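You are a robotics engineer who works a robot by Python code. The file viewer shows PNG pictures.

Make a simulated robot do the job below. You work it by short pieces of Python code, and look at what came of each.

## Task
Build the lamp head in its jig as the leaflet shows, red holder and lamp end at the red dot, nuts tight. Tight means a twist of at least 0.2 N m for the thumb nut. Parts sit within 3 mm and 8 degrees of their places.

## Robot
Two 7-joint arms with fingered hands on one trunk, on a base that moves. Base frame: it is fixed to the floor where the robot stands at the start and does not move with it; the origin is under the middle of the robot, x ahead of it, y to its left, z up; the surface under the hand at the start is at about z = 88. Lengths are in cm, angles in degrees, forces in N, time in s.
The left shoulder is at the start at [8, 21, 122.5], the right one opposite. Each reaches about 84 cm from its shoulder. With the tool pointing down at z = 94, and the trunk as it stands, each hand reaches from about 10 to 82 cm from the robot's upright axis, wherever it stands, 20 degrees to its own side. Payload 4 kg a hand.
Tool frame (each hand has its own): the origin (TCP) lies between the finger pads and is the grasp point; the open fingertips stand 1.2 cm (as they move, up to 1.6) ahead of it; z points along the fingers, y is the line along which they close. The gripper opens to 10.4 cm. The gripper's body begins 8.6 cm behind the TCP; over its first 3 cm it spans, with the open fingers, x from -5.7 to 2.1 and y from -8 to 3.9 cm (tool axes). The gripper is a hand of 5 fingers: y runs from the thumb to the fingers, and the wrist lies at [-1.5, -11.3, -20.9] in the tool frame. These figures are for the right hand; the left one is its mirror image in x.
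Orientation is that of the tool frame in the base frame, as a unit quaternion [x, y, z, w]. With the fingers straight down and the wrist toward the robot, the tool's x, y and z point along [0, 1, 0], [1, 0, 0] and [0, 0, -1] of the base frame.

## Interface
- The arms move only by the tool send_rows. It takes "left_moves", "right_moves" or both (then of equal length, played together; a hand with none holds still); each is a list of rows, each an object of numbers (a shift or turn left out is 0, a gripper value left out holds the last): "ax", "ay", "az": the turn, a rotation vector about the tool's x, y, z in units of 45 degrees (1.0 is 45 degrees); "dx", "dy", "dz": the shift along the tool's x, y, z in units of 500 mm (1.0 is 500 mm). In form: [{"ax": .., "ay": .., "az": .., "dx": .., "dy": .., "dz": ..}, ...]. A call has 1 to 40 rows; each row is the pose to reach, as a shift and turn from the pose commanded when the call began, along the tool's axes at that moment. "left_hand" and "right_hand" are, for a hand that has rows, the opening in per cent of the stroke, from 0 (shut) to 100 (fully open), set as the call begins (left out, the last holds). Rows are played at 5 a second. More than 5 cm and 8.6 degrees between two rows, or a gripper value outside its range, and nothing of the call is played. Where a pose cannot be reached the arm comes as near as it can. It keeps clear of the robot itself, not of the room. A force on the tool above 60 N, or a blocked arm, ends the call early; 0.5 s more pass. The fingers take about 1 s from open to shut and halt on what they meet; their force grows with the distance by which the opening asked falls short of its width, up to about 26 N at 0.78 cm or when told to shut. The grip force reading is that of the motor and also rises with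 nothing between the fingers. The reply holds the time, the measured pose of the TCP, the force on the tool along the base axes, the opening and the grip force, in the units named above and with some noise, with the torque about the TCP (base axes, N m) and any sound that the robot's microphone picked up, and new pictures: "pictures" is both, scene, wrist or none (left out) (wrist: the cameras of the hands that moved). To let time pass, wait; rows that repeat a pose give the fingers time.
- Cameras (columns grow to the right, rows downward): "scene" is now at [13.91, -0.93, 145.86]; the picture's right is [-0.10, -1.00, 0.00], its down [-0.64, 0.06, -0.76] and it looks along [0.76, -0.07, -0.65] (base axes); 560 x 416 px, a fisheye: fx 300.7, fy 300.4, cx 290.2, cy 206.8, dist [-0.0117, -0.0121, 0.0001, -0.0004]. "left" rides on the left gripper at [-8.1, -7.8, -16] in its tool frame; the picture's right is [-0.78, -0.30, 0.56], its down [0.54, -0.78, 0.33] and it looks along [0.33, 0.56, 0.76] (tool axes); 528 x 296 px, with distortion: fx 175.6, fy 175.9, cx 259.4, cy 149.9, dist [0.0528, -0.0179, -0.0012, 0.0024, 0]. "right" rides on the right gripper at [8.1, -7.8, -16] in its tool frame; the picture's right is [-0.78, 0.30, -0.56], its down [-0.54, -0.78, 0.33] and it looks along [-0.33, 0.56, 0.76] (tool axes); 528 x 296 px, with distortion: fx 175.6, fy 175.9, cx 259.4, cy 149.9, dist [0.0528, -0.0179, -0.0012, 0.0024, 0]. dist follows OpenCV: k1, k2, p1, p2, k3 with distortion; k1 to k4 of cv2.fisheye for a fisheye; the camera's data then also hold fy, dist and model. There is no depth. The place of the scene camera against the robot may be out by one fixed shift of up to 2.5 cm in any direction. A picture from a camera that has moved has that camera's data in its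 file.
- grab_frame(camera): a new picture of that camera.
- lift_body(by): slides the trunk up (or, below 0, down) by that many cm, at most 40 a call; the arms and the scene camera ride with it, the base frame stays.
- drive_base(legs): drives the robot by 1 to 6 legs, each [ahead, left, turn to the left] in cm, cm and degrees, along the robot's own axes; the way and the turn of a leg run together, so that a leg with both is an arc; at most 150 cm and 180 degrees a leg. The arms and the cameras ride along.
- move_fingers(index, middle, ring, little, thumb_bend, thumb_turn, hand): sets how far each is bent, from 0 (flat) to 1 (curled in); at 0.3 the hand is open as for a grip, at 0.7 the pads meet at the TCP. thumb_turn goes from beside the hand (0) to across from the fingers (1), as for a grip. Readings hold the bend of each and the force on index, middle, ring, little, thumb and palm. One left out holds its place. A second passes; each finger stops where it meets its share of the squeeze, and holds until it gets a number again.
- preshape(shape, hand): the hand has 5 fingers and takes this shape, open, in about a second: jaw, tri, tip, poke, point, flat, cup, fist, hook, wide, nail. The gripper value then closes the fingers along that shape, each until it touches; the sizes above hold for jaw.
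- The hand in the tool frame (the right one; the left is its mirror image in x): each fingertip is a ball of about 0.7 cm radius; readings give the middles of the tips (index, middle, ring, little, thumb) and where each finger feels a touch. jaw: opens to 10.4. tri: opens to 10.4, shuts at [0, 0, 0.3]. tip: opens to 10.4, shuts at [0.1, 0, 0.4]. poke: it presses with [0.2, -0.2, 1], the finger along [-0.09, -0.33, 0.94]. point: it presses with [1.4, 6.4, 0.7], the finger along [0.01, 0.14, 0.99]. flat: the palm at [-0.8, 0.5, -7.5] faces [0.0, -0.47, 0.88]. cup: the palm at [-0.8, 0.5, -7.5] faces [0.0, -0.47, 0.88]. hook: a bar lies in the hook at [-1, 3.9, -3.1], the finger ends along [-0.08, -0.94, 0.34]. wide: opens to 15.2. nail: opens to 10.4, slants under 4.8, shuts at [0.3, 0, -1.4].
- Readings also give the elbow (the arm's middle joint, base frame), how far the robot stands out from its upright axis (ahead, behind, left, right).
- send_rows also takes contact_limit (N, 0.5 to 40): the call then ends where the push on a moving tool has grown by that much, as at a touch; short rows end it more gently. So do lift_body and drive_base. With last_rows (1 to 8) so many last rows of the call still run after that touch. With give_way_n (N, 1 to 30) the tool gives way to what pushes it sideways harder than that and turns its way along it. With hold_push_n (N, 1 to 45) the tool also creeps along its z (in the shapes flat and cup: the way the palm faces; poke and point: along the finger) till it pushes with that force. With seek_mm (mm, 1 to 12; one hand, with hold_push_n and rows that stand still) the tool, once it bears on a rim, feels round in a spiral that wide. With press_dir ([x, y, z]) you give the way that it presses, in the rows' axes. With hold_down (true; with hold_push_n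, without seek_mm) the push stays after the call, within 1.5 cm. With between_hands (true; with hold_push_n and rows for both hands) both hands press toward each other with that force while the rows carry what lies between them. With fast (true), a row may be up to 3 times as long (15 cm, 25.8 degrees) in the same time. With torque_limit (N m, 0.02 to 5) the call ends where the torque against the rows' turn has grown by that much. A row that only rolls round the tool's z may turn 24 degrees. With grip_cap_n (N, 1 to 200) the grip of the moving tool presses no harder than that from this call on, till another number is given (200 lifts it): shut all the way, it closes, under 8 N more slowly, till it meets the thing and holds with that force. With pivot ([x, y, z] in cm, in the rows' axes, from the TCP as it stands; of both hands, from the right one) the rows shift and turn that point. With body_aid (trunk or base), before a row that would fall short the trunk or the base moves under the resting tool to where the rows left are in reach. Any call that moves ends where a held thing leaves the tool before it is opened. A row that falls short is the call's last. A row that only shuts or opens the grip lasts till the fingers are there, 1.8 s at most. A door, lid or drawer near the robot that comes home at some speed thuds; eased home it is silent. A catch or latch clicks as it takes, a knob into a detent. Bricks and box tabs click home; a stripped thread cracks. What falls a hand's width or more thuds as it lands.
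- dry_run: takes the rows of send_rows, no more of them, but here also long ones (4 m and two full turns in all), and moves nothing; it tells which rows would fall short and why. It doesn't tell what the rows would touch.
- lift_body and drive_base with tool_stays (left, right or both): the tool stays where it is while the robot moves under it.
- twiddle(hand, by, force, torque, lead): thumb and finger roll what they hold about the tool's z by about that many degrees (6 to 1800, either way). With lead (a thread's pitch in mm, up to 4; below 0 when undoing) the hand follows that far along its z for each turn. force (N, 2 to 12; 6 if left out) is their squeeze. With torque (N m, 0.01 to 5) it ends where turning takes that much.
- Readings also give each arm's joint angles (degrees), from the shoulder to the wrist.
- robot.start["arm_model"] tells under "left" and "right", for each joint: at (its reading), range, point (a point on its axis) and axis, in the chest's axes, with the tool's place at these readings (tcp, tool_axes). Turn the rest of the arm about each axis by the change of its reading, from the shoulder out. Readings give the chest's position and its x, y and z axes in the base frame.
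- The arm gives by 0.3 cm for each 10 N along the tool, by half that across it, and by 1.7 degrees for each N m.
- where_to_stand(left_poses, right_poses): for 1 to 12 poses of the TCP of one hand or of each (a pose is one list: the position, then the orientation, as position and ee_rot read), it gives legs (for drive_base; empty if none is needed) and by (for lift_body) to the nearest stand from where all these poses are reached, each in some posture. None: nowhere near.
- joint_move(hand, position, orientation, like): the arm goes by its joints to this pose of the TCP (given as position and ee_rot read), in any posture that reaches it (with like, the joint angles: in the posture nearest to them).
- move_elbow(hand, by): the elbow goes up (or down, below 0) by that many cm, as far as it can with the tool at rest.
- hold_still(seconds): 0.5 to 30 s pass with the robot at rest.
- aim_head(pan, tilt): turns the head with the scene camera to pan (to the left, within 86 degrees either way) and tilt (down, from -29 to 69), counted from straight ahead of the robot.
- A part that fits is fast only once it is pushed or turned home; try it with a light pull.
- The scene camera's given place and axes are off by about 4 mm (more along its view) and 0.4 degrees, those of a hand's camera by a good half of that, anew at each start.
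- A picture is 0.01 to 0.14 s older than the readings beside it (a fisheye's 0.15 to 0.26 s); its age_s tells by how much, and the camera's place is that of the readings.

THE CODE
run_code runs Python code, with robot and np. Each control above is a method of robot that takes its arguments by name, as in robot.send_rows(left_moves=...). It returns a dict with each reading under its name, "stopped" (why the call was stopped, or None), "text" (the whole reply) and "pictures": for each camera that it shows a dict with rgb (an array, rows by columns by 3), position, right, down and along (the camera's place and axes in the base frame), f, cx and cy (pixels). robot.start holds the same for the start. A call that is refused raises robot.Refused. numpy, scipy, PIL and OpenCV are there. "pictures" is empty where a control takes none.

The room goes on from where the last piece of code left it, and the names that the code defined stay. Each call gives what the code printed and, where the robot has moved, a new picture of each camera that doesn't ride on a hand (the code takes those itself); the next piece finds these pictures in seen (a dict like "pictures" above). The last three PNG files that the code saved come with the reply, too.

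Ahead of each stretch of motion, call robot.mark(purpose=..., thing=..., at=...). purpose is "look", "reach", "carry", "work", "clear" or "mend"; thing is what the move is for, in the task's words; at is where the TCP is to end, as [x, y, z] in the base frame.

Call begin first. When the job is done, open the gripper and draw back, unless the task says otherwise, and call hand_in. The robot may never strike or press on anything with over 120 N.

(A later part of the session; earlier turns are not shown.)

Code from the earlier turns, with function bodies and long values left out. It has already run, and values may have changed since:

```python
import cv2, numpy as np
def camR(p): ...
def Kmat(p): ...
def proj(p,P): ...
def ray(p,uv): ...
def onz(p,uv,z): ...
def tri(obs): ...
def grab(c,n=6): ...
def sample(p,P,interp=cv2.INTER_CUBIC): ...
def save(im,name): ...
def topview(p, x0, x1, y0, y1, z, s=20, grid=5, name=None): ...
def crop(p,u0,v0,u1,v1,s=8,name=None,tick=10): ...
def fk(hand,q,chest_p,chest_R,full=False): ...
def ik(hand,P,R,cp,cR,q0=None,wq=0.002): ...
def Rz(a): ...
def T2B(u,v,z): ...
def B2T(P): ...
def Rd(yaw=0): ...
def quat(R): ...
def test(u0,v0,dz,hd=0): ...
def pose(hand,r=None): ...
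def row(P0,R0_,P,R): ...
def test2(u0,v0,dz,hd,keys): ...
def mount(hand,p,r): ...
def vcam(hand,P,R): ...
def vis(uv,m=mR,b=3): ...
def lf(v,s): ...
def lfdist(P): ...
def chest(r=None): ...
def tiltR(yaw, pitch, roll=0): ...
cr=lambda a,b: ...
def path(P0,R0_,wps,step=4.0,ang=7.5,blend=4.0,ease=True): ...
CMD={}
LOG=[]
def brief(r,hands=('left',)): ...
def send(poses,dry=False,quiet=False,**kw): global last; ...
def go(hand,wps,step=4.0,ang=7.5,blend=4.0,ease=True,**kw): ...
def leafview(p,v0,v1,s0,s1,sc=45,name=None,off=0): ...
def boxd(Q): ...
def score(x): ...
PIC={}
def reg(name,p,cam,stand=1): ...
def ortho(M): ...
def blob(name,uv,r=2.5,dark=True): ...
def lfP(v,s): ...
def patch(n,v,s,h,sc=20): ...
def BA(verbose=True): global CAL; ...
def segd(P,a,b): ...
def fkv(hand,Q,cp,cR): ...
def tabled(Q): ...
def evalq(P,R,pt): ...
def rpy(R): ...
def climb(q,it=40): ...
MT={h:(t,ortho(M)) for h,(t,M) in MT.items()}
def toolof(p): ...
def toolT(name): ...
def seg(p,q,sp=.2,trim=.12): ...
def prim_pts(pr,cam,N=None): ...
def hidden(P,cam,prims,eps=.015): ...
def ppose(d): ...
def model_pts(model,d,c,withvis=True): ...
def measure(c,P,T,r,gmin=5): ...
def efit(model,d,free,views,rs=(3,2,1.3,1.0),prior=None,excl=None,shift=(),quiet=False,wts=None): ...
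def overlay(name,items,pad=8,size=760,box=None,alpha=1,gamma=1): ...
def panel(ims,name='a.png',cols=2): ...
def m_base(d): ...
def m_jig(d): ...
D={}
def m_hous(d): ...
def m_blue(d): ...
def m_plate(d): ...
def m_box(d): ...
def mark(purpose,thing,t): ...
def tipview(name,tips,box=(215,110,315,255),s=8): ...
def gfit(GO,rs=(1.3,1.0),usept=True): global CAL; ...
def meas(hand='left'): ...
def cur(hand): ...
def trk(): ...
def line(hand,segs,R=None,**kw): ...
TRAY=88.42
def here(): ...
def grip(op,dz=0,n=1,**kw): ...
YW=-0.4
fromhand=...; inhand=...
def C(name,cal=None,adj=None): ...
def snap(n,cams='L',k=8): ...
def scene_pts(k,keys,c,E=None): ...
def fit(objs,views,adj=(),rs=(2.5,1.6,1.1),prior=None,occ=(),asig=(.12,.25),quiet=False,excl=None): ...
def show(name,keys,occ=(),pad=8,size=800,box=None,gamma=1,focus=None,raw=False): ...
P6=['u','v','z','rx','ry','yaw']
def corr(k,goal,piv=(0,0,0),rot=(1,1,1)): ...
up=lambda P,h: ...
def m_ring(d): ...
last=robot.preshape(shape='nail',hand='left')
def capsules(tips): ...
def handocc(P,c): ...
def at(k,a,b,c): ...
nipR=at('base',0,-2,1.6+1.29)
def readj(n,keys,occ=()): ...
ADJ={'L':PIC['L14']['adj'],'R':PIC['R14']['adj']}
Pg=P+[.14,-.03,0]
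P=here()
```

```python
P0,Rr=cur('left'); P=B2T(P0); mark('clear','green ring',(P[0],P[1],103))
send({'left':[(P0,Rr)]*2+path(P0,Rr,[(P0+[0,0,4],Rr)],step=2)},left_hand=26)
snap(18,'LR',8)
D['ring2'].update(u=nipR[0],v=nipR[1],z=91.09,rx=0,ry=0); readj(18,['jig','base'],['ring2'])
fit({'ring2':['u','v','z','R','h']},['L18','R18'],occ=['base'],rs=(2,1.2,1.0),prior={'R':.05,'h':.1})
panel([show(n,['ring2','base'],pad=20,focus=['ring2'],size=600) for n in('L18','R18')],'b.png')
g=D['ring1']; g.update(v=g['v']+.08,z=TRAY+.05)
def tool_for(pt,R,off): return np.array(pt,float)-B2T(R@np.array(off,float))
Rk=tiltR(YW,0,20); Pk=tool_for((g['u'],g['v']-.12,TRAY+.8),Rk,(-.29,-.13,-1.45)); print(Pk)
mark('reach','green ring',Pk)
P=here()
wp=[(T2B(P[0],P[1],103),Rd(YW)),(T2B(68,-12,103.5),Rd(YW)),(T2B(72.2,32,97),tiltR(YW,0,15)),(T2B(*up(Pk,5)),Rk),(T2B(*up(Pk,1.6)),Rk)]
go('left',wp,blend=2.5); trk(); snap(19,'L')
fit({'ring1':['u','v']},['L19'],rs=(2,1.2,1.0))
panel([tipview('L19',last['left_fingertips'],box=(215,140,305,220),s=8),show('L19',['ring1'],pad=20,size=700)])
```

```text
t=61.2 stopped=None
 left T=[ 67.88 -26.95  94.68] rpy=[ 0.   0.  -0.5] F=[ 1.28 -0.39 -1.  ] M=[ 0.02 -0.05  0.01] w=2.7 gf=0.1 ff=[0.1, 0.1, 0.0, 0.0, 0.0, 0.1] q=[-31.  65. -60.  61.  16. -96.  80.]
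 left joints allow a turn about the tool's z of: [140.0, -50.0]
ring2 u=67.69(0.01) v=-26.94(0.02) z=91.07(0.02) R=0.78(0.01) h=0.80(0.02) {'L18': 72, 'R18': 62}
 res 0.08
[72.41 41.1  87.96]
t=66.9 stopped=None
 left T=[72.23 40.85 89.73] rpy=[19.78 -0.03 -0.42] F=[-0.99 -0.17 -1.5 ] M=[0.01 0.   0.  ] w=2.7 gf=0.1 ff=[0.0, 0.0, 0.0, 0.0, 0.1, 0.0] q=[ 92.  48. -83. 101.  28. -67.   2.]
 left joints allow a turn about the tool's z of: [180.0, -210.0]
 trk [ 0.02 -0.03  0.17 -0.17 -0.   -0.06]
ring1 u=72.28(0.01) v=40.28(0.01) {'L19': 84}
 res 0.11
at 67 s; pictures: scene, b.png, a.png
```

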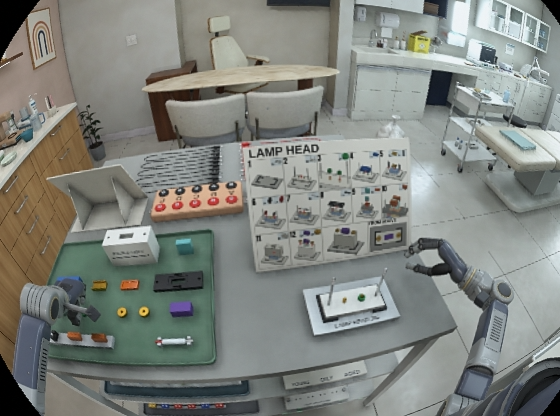

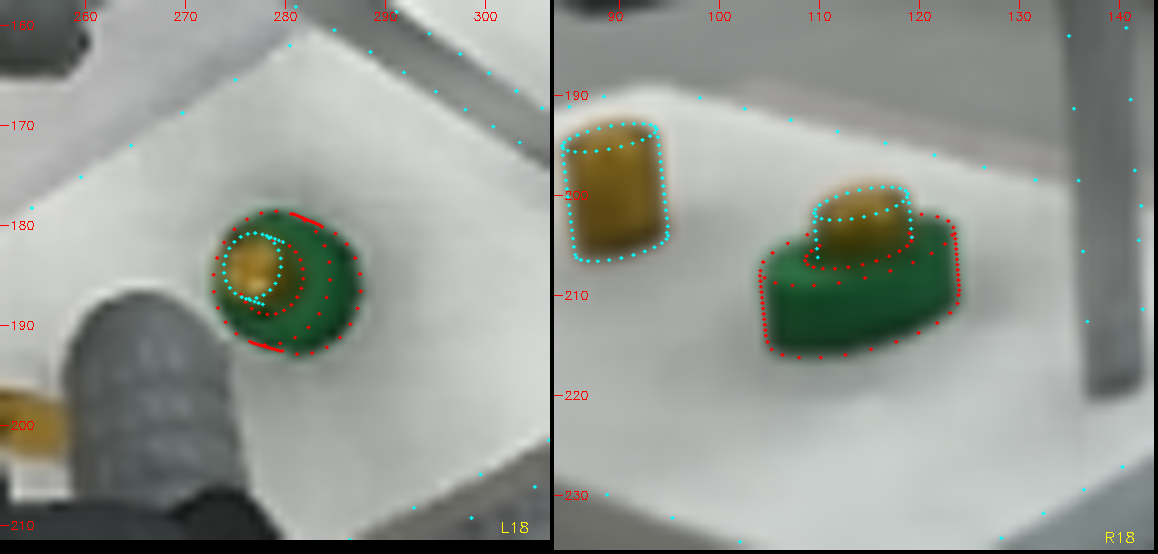

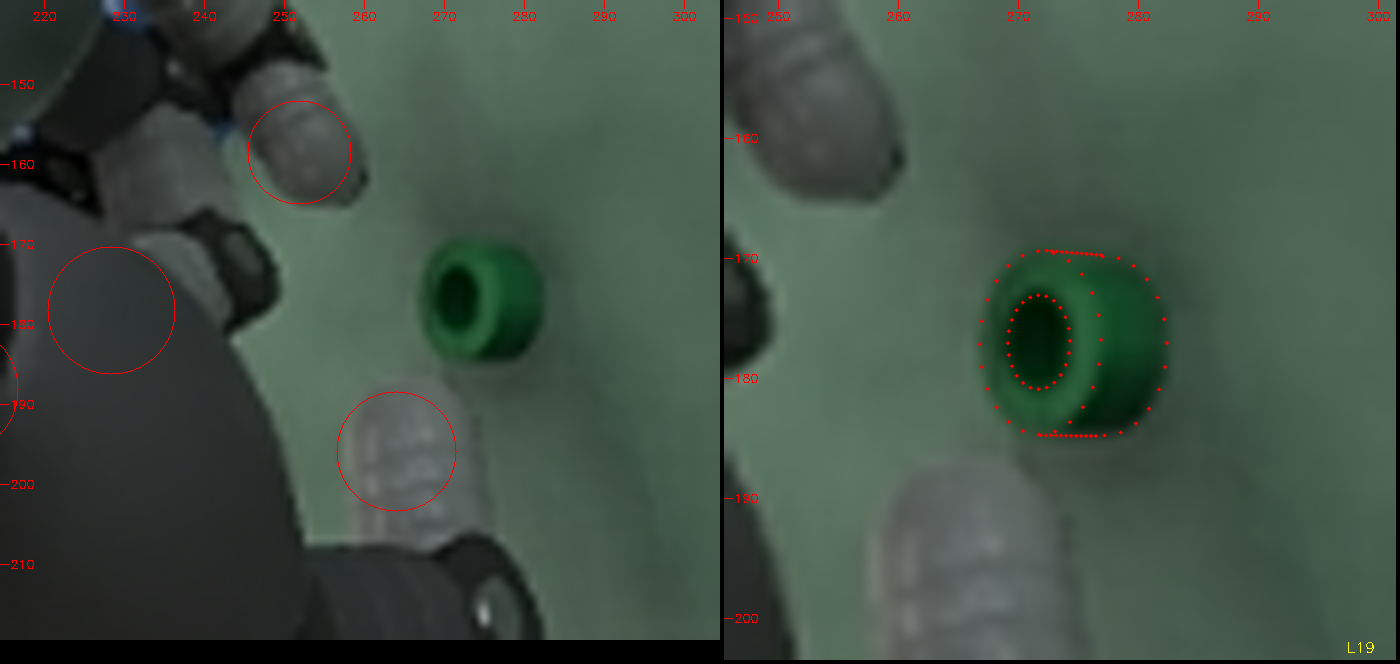

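```python
g=D['ring1']; Pk=tool_for((g['u'],40.33-.1,TRAY+.8),Rk,(-.29,-.13,-1.45))
line('left',[(up(Pk,.6),.6),(up(Pk,.1),.25)])
dn=(Rk.T@[0,0,-1]).tolist()
grip(26,n=4,hold_push_n=3,press_dir=dn); print(B2T(meas()[0]),Pk)
snap(20,'L'); fit({'ring1':['u','v']},['L20'],rs=(2,1.2,1.0))
P,R=toolT('L20'); print('ring top in tool',R.T@(at('ring1',0,0,.8)-P))
panel([tipview('L20',last['left_fingertips'],box=(225,140,295,220),s=9),show('L20',['ring1'],pad=20,size=700)])
```

```text
t=67.9 stopped=None
 left T=[72.22 40.92 88.2 ] rpy=[19.94  0.16 -0.47] F=[-0.59 -0.1  -0.2 ] M=[-0.02  0.02  0.02] w=2.7 gf=0.1 ff=[0.0, 0.1, 0.0, 0.0, 0.1, 0.1] q=[ 92.  47. -85. 100.  26. -64.   2.]
 left joints allow a turn about the tool's z of: [180.0, -200.0]
 trk [-0.1   0.17  0.14 -0.16  0.01 -0.1 ]
t=69.0 stopped=None
 left T=[72.33 40.86 88.05] rpy=[19.8  -0.19 -0.44] F=[ 0.74 -0.18  3.7 ] M=[-0.03 -0.04  0.03] w=2.71 gf=0.1 ff=[3.1, 0.0, 0.0, 0.0, 0.5, 0.0] q=[ 93.  46. -86. 100.  26. -64.   2.]
 left_mean force: [0.01, 0.07, 1.48] | left_touch: [[-0.62, 1.67, -0.71], -, -, -, [-0.82, -1.62, -0.8]] | right_mean force: [-0.08, -0.11, -0.36] | left joints allow a turn about the tool's z of: [180.0, -200.0]
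 tips [[-0.21, 2.13, -1.39], [0.89, -0.44, -4.62], [2.51, -0.7, -5.45], [3.52, -0.76, -6.18], [-0.22, -2.18, -1.49]]
[72.42 41.07 87.92] [72.42 41.   87.96]
ring1 u=72.19(0.01) v=40.30(0.02) {'L20': 82}
 res 0.09
ring top in tool [-0.27 -0.23 -1.53]
at 69 s; pictures: scene, a.png
```

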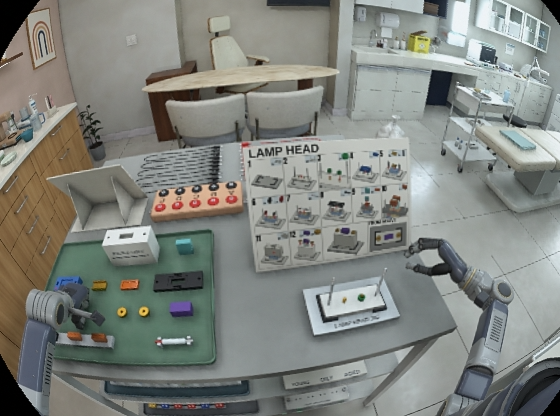

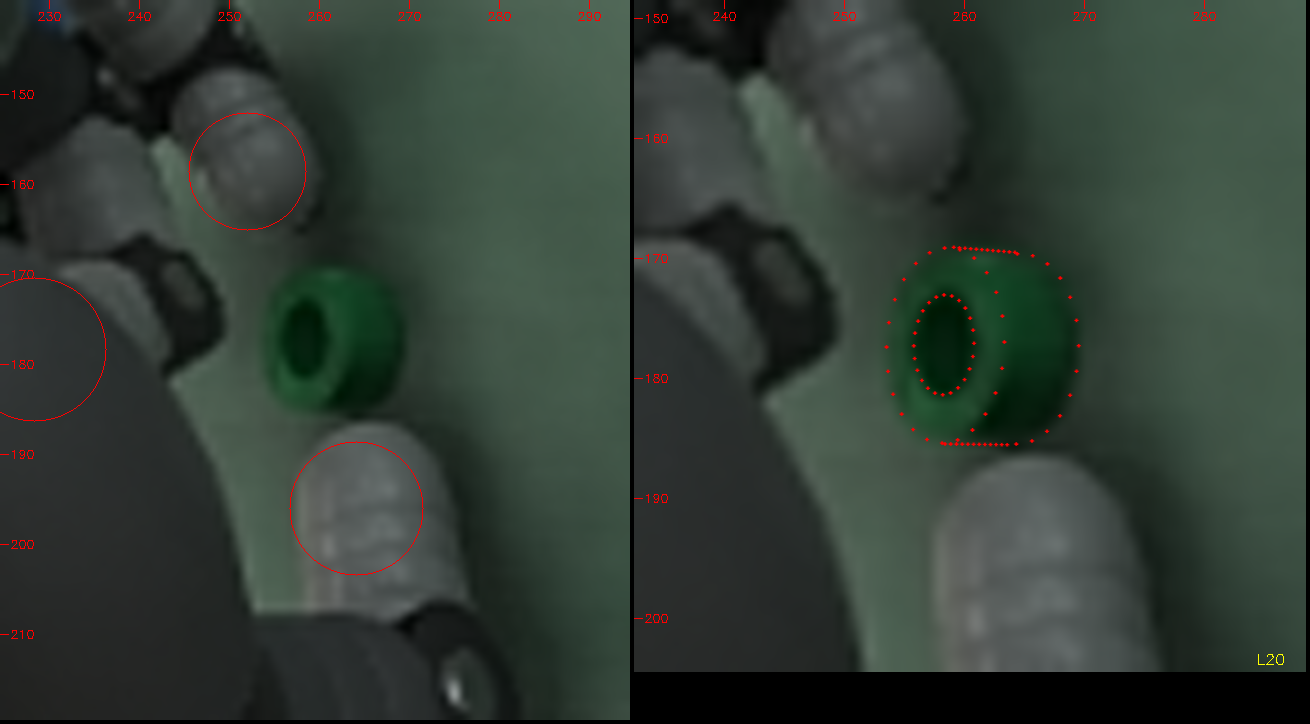

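```python
grip(0,n=6,hold_push_n=3,press_dir=dn,grip_cap_n=5)
snap(21,'L',6)
P=here(); mark('carry','green ring',(67.8,-22.3,91))
line('left',[(up(P,2.4),.8)]); snap(22,'L',10)
panel([crop(C(n),240,155,285,200,16) for n in('L21','L22')])
```

```text
t=70.7 stopped=None
 left T=[72.31 40.88 87.93] rpy=[19.8  -0.02 -0.5 ] F=[ 0.64 -0.19  3.4 ] M=[-0.04 -0.01 -0.02] w=1.11 gf=4.5 ff=[6.9, 0.0, 0.0, 0.0, 6.0, 0.0] q=[ 93.  46. -86. 100.  26. -64.   2.]
 left_mean force: [0.77, -0.17, 3.37] | left_touch: [[-0.35, 0.67, -0.86], -, -, -, [-0.23, -0.84, -1.0]] | right_mean force: [0.14, 0.0, 0.1] | left joints allow a turn about the tool's z of: [180.0, -200.0]
 tips [[-0.23, 1.15, -1.42], [0.88, -0.42, -5.39], [2.53, -0.69, -6.17], [3.61, -0.74, -6.66], [-0.29, -1.35, -1.6]]
t=72.0 stopped=None
 left T=[72.25 40.88 90.25] rpy=[19.8  -0.02 -0.5 ] F=[0.52 0.5  0.6 ] M=[ 0.02 -0.04  0.03] w=1.05 gf=3.2 ff=[3.1, 0.0, 0.0, 0.1, 3.0, 0.1] q=[ 92.  48. -83. 102.  28. -68.   2.]
 left_touch: [[-0.15, 0.75, -1.06], -, -, -, [-0.19, -0.92, -1.1]] | left joints allow a turn about the tool's z of: [190.0, -210.0]
 trk [ 0.12 -0.12 -0.09 -0.09  0.03  0.04]
at 72 s; pictures: scene, a.png
```

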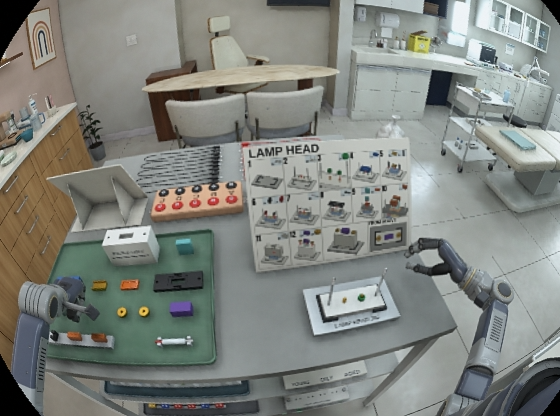

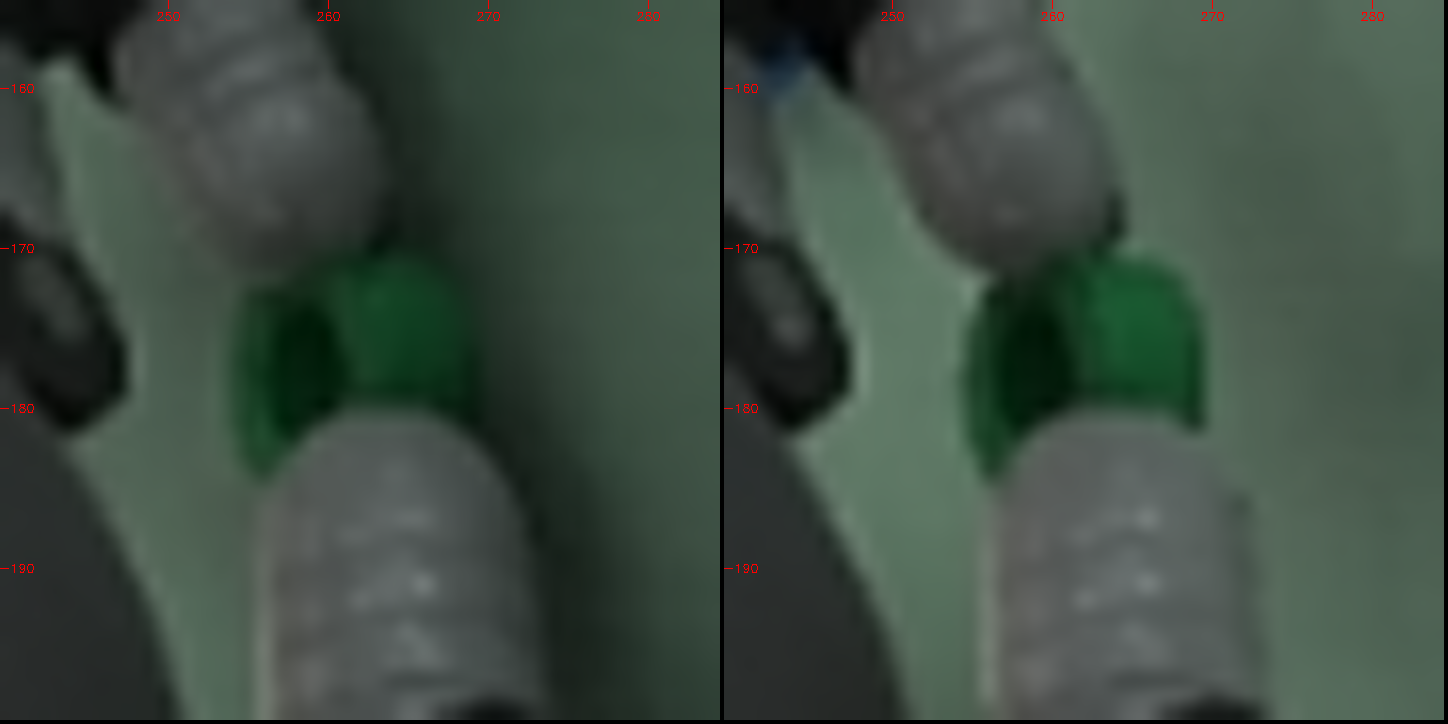

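```python
c=C('L22'); X=onz(c,(264.8,177.7),TRAY+.05+2.4)
D['ring1'].update(u=X[0],v=X[1],z=X[2],rx=-6,ry=0,R=.78,h=.8,r=.43)
fit({'ring1':['u','v','rx','ry']},['L22'],rs=(1.5,1.2,1.0),prior={'rx':8,'ry':5})
IH=inhand(D['ring1'],'L22'); print(IH[0])
nipL=at('base',0,2,1.6+1.29); Rk=tiltR(YW,0,27)
Ph=tool_for(up(nipL,.75),Rk,IH[0]); print(Ph); P=here()
wp=[(T2B(P[0],P[1]-2,96),tiltR(YW,0,20)),(T2B(68.5,-8,103),tiltR(YW,0,25)),(T2B(Ph[0],Ph[1],103),Rk),(T2B(*up(Ph,3)),Rk)]
pp=path(*cur('left'),wp,blend=2.5)+[(T2B(*up(Ph,h)),Rk) for h in(2.2,1.5,.9,.4,.1,0)]
t=send({'left':pp},dry=True); print(t)
if 'short' not in t:
    send({'left':pp}); trk(); snap(23,'LR',12)
    D['ring1']=fromhand(D['ring1'],IH,'L23'); readj(23,['jig','base','ring2'],['ring1'])
    panel([show(n,['ring1','base'],pad=25,focus=['ring1'],size=700) for n in('L23','R23')]+[crop(C('R23'),0,90,220,260,5)])
```

```text
ring1 u=72.00(0.02) v=40.06(0.03) rx=-2.72(1.67) ry=3.32(2.63) {'L22': 41}
 res 0.1
[-0.62 -0.42 -0.82]
[ 68.15 -22.09  92.68]
every row is in reach
left fingertips at the last pose, as now bent (base frame): [[64.6, -34.8, 93.2], [62.9, -35.2, 97.5], [62.9, -34.1, 98.9], [63.0, -33.3, 99.9], [62.1, -34.3, 93.5]]
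t=78.3 stopped=None
 left T=[ 68.52 -22.22  92.3 ] rpy=[27.17  0.14 -0.1 ] F=[ 0.06  0.21 -0.2 ] M=[0.   0.03 0.03] w=1.0 gf=3.0 ff=[3.9, 0.0, 0.0, 0.0, 4.0, 0.1] q=[ -40.   84. -109.   40.   61.  -95.   79.]
 left_touch: [[-0.12, 0.75, -0.91], -, -, -, [-0.04, -0.86, -1.1]] | left joints allow a turn about the tool's z of: [120.0, -20.0]
at 78 s; pictures: scene, a.png
```

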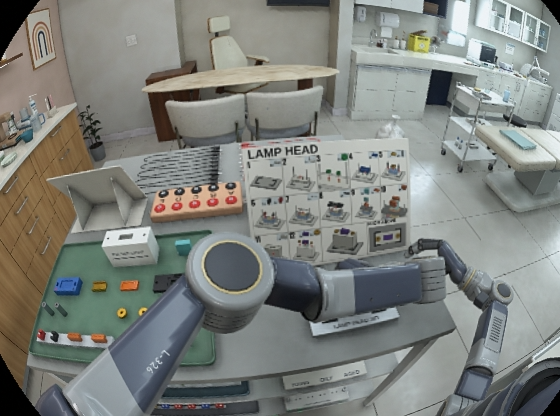

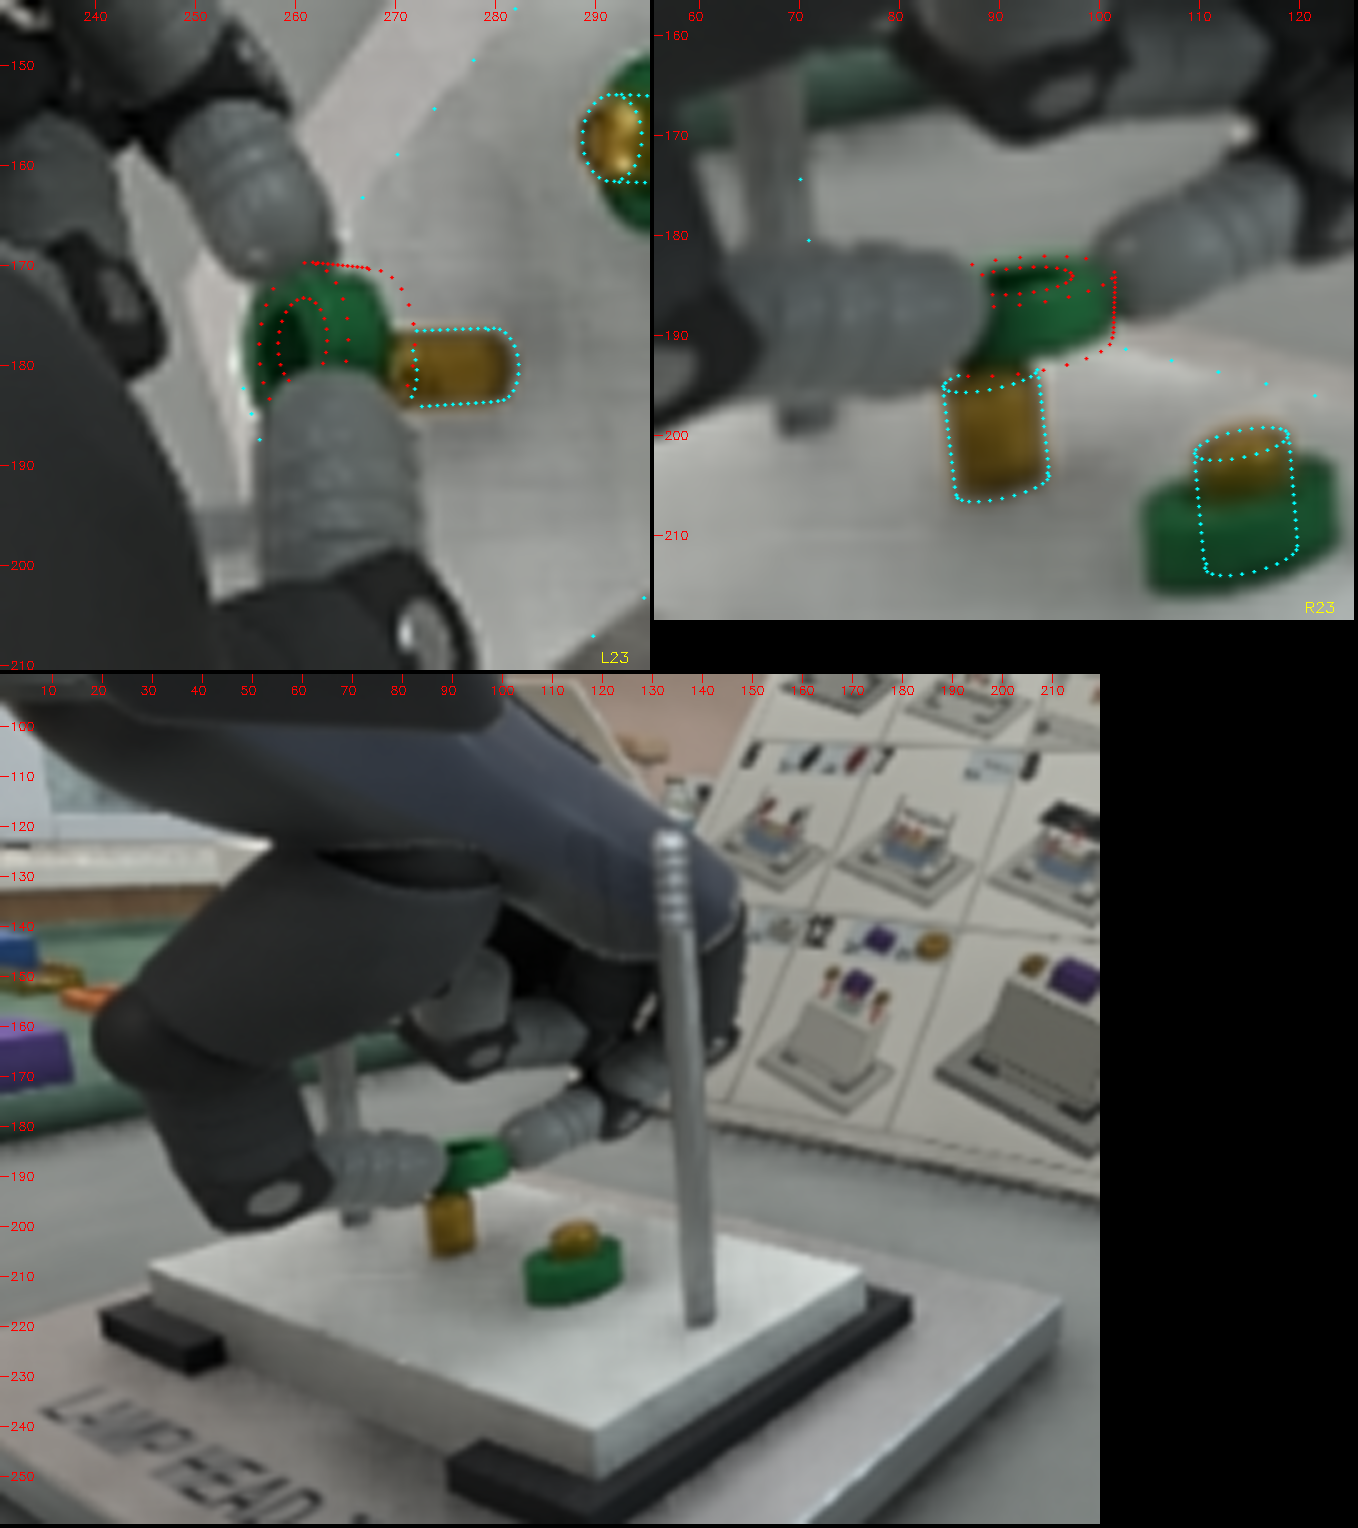

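```python
D['ring1']['z']+=.15; D['ring1']['v']+=.08; D['ring1']['rx']-=4
fit({'ring1':P6},['L23','R23'],occ=['base','ring2'],rs=(1.5,1.2,1.0),prior={'rx':8,'ry':8,'yaw':.01})
print(nipL,toolT('L23')[0],PIC['L23']['adj'],PIC['R23']['adj'])
panel([show(n,['ring1','base'],pad=12,focus=['ring1'],gamma=.7) for n in('L23','R23')])
```

```text
ring1 u=68.22(0.05) v=-22.63(0.07) z=92.53(0.04) rx=0.79(1.57) ry=1.51(2.48) yaw=0.73(0.01) {'L23': 31, 'R23': 27}
 res 0.09
[ 67.73 -23.01  92.38] [ 68.4  -22.15  92.19] [-0.15 -0.01 -0.19 -0.1  -0.17 -0.05] [-0.1   0.12  0.11 -0.23 -0.11  0.02]
at 78 s; pictures: a.png
```

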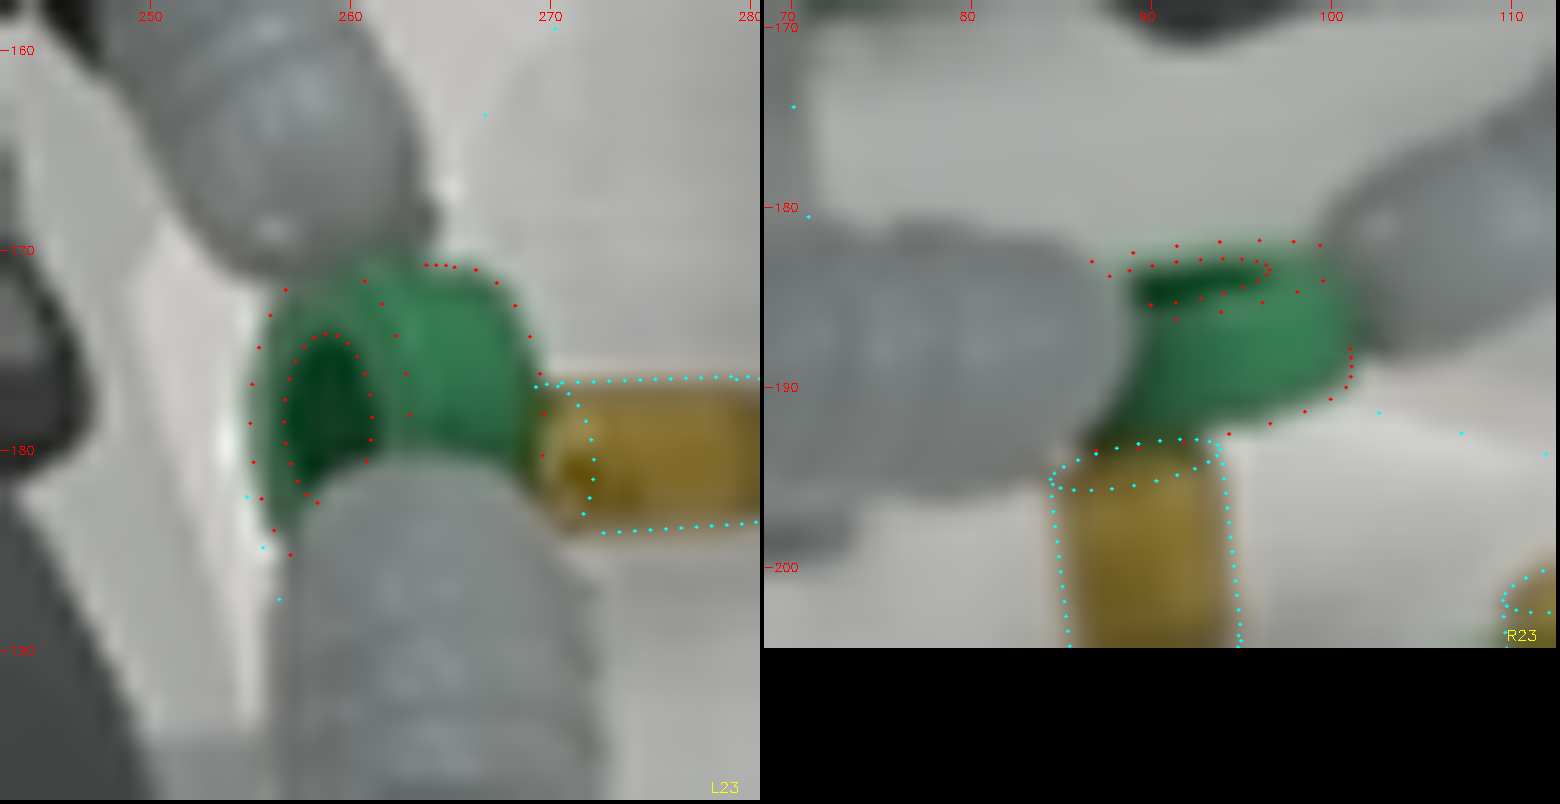

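```python
c14=C('L14'); c15=C('L15'); c23=C('L23'); r23=C('R23')
for c,X in((c14,np.array([67.90,-26.89,92.76])+.42*np.array([.19,.24,.95])),(c15,np.array([67.54,-26.99,92.5])+.4*np.array([.16,.27,.95])),(c23,at('ring1',0,0,.4))):
    print(np.linalg.norm(X-c['position']),proj(c,X),c['position'])
X=at('ring1',0,0,.4); vL=X-c23['position']; vL/=np.linalg.norm(vL); vR=X-r23['position']; vR/=np.linalg.norm(vR); print(vL,vR,np.degrees(np.arccos(vL@vR)))
for dd in(17.6,17.9,18.2,18.5): Y=c23['position']+vL*dd; print(dd,Y-[0,0,.4],proj(r23,Y)-proj(r23,X))
# fingertip balls, both views
for nm,a,b in(('idx23',(257,165.5),(104.3,183.3)),):
    print(nm,tri([(c23,a),(r23,b)]))
print('idx14',tri([(c14,(257,164.5)),(C('R14'),(128.7,187.6))]))
for n,Xx in(('L23',tri([(c23,(257,165.5)),(r23,(104.3,183.3))])[0]),('L14',tri([(c14,(257,164.5)),(C('R14'),(128.7,187.6))])[0])): print(np.linalg.norm(Xx-C(n)['position']))
print(np.linalg.norm(np.array([-.25,1.15,-1.42])-MT['left'][0]))
```

```text
18.10613241389726 [259.91 178.14] [ 60.43 -34.41 107.74]
17.99413532282696 [259.99 178.23] [ 60.05 -34.41 107.37]
18.32021075136351 [262.18 178.45] [ 60.63 -36.1  102.77]
[ 0.41  0.73 -0.54] [ 0.44  0.84 -0.31] 14.551921138896216
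17.6 [ 67.93 -23.17  92.92] [-0.41 -1.56]
17.9 [ 68.05 -22.94  92.76] [-0.24 -0.9 ]
18.2 [ 68.18 -22.72  92.6 ] [-0.07 -0.26]
18.5 [ 68.3  -22.5   92.44] [0.1  0.38]
idx23 (array([ 69.66, -22.63,  93.02]), [array([0.41, 1.33]), array([ 1.55, -0.57])])
idx14 (array([ 69.33, -27.05,  93.32]), [array([0.06, 0.91]), array([ 0.99, -0.42])])
18.92154038691809
18.47742351414428
18.890379064085547
at 78 s; pictures: none, as the robot has not moved
```

```python
def send(poses,dry=False,quiet=False,**kw):
    global last
    a={}; n=max(len(v) for v in poses.values()); S={}
    for h,v in poses.items():
        P0,Rr=cur(h); S[h]=(P0,Rr); v=v+[v[-1]]*(n-len(v)); a[h+'_moves']=[row(P0,Rr,P,R) for P,R in v]
    if dry: return robot.dry_run(**a)['text']
    r=robot.send_rows(**a,**kw); last=r; LOG.append(r)
    for h,v in poses.items():
        P,R=meas(h)
        if 'give_way_n' in kw or 'seek_mm' in kw: CMD[h]=(P,R)
        elif 'hold_push_n' in kw:
            d=v[-1][1]@np.array(kw.get('press_dir',[0,0,1.])); CMD[h]=(v[-1][0]+d*((P-v[-1][0])@d),v[-1][1])
        elif r['stopped'] is None: CMD[h]=v[-1]
        else:
            import re; m=re.search(r'row (\d+)',r['stopped']); i=min(int(m.group(1)),len(v))-1 if m else len(v)-1
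            d=v[i][0]-(v[i-1][0] if i else S[h][0]); L=np.linalg.norm(d)
            CMD[h]=(v[i][0]+(d/L*((P-v[i][0])@d/L) if L>1e-6 else 0),v[i][1])
    if not quiet: brief(r,tuple(poses))
    return r
def brief(r,hands=('left',)):
    s=f"t={r['t']} stopped={(r['stopped'] or 'no')[:70]}"
    for h in hands:
        P,R=meas(h); e=rpy(R)
        s+=f"\n {h} T={B2T(P)} rpy={e} F={B2T(r[h+'_ft_force'])} M={B2T(r[h+'_ft_torque'])} w={r[h+'_grip_width']} gf={r[h+'_grip_force']} ff={r[h+'_finger forces']} q={np.round(r[h+'_joint angles'])}"
    extra=[l for l in r['text'].split('\n') if l.split(':')[0] not in robot.start and not l.startswith(('right_mean','stopped in','left joints'))]
    if extra: s+='\n '+' | '.join(extra)
    print(s)
P=here(); line('left',[(P+[-.43,-.26,.03],.2)]+[(P+[-.43,-.26,.03],1)])
snap(24,'LR',12)
D['ring1'].update(u=68.16,v=-22.75,z=92.63)
D['ring1']=fromhand(D['ring1'],inhand(D['ring1'],'L23'),'L24'); ADJ={'L':PIC['L23']['adj'],'R':PIC['R23']['adj']}; readj(24,['jig','base','ring2'],['ring1'])
print({k:round(D['ring1'][k],2) for k in P6})
fit({'ring1':P6},['L24','R24'],occ=['base','ring2'],rs=(1.5,1.2,1.0),prior={'rx':3,'ry':3,'yaw':.01})
c=C('L24'); X=at('ring1',0,0,.4); v=X-c['position']; print(np.linalg.norm(v),c['position']+v/np.linalg.norm(v)*18.2-[0,0,.4],nipL)
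panel([show(n,['ring1','base'],pad=12,focus=['ring1'],gamma=.7) for n in('L24','R24')])
```

```text
t=79.4 stopped=no
 left T=[ 68.09 -22.44  92.22] rpy=[27.18  0.1  -0.39] F=[-0.58  0.41 -0.2 ] M=[ 0.   -0.01  0.01] w=1.0 gf=3.4 ff=[4.0, 0.0, 0.0, 0.0, 3.9, 0.1] q=[ -40.   84. -109.   40.   61.  -95.   79.]
 left_touch: [[-0.14, 0.68, -0.95], -, -, -, [-0.08, -0.87, -1.14]]
 trk [ 0.12 -0.03 -0.01  0.03  0.02 -0.16]
{'u': np.float64(67.85), 'v': np.float64(-23.04), 'z': np.float64(92.65), 'rx': np.float64(0.81), 'ry': np.float64(1.53), 'yaw': np.float64(0.57)}
ring1 u=67.74(0.05) v=-22.94(0.07) z=92.55(0.04) rx=1.04(1.41) ry=2.66(1.81) yaw=0.57(0.01) {'L24': 38, 'R24': 29}
 res 0.09
18.24837588640668 [ 67.74 -22.99  92.58] [ 67.73 -23.01  92.38]
at 79 s; pictures: scene, a.png
```

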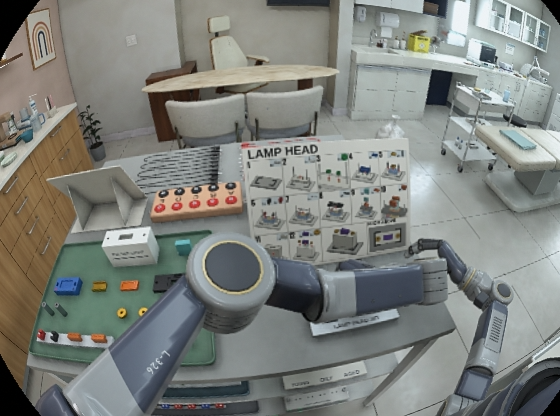

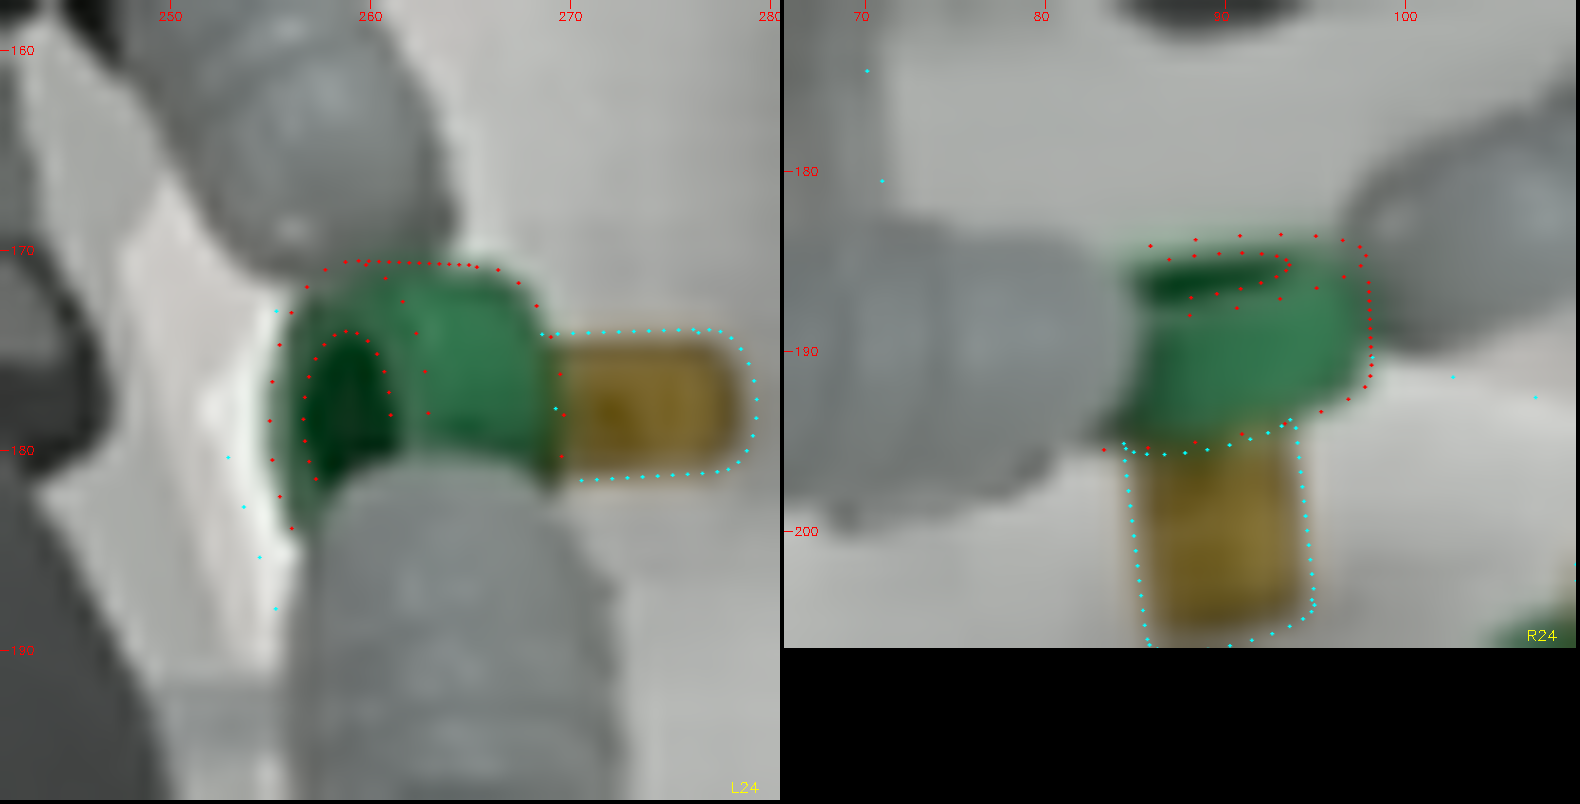

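```python
P=here(); line('left',[(up(P,-1.15),.1)],contact_limit=2.5)
snap(25,'LR',8)
panel([crop(C('L25'),235,150,290,200,14),crop(C('R25'),65,170,125,220,13)])
```

```text
t=82.1 stopped=no
 left T=[ 68.11 -22.42  91.2 ] rpy=[27.19  0.07 -0.19] F=[-0.5   1.13  1.  ] M=[-0.01  0.01 -0.02] w=1.01 gf=3.5 ff=[3.7, 0.0, 0.0, 0.0, 4.2, 0.0] q=[ -41.   83. -109.   38.   61.  -94.   79.]
 left_touch: [[-0.22, 0.54, -0.9], -, -, -, [-0.12, -0.89, -1.08]]
 trk [ 0.14 -0.01  0.13  0.04 -0.    0.03]
at 82 s; pictures: scene, a.png
```

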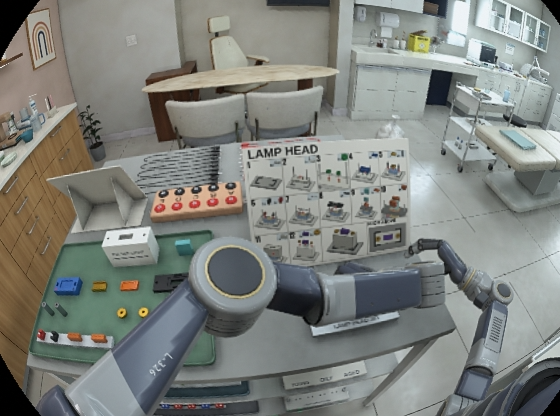

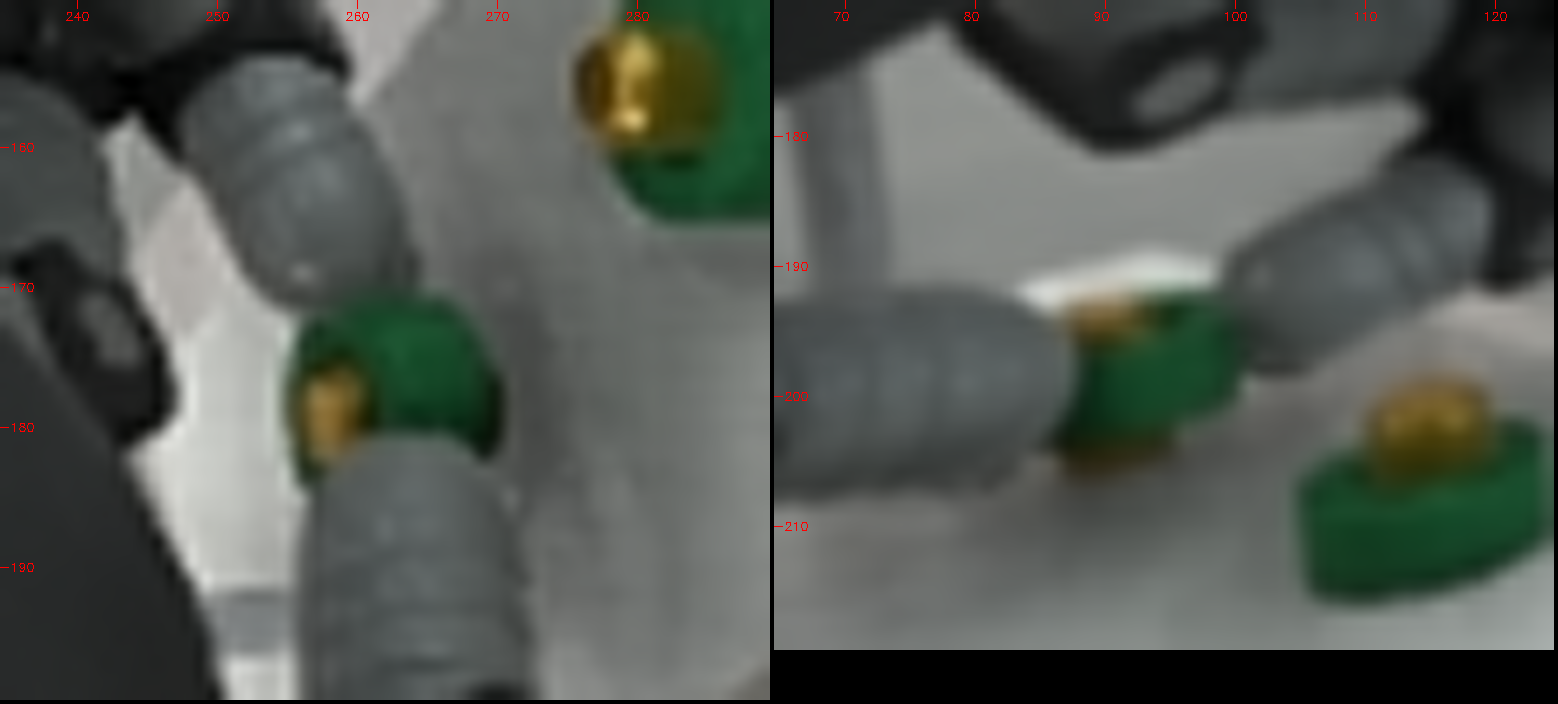

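```python
P0,Rr=cur('left'); P=B2T(P0); mark('clear','green ring',(P[0],P[1],103.5))
send({'left':[(P0,Rr)]*2+path(P0,Rr,[(T2B(P[0],P[1],101),Rr),(T2B(P[0],P[1]+5,104.5),tiltR(YW,0,18))],step=3,blend=2)},left_hand=26)
snap(26,'LR',8)
D['ring1'].update(u=nipL[0],v=nipL[1],z=91.09,rx=0,ry=0); readj(26,['jig','base'],['ring1','ring2'])
fit({'ring1':['u','v','z']},['L26','R26'],occ=['base','ring2'],rs=(2,1.2,1.0))
panel([show(n,['ring1','ring2'],pad=20,size=600) for n in('L26','R26')],'b.png')
b=D['blue']; Pk=np.array([b['u'],b['v']-1.1,TRAY+1.8])
if abs(D['ring1']['z']-91.09)<.15:
    mark('reach','blue block',Pk)
    last=robot.preshape(shape='tri',hand='left')
    wp=[(T2B(70,0,103),tiltR(YW,0,8)),(T2B(Pk[0]-1,Pk[1]-4,99),Rd(YW)),(T2B(*up(Pk,5)),Rd(YW)),(T2B(*Pk),Rd(YW))]
    go('left',wp,blend=2.5,left_hand=68,grip_cap_n=16); trk(); snap(27,'L')
    D['blue_tray']=dict(b); fit({'blue':['u','v','yaw']},['L27'],rs=(2.5,1.5,1.1))
    panel([show('L27',['blue'],pad=25)])
```

```text
t=85.3 stopped=no
 left T=[ 68.13 -17.36 104.7 ] rpy=[18.3  -0.01 -0.51] F=[-0.24 -0.35  0.3 ] M=[-0.01  0.01 -0.02] w=2.7 gf=0.1 ff=[0.0, 0.1, 0.0, 0.0, 0.0, 0.1] q=[ -21.  101. -100.   70.   67. -102.   85.]
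ring1 u=67.88(0.01) v=-22.86(0.02) z=91.06(0.02) {'L26': 74, 'R26': 56}
 res 0.14
t=91.6 stopped=no
 left T=[80.98 47.08 90.46] rpy=[-0.06 -0.02 -0.32] F=[-0.28 -0.15  0.1 ] M=[ 0.01  0.03 -0.01] w=6.86 gf=0.1 ff=[0.0, 0.1, 0.1, 0.0, 0.1, 0.0] q=[ 78.  76. -94.  64.  86. -44. -11.]
 trk [ 0.16 -0.02  0.24 -0.07 -0.02  0.08]
blue u=80.75(0.02) v=48.24(0.01) yaw=0.28(0.33) {'L27': 130}
 res 0.11
at 92 s; pictures: scene, b.png, a.png
```

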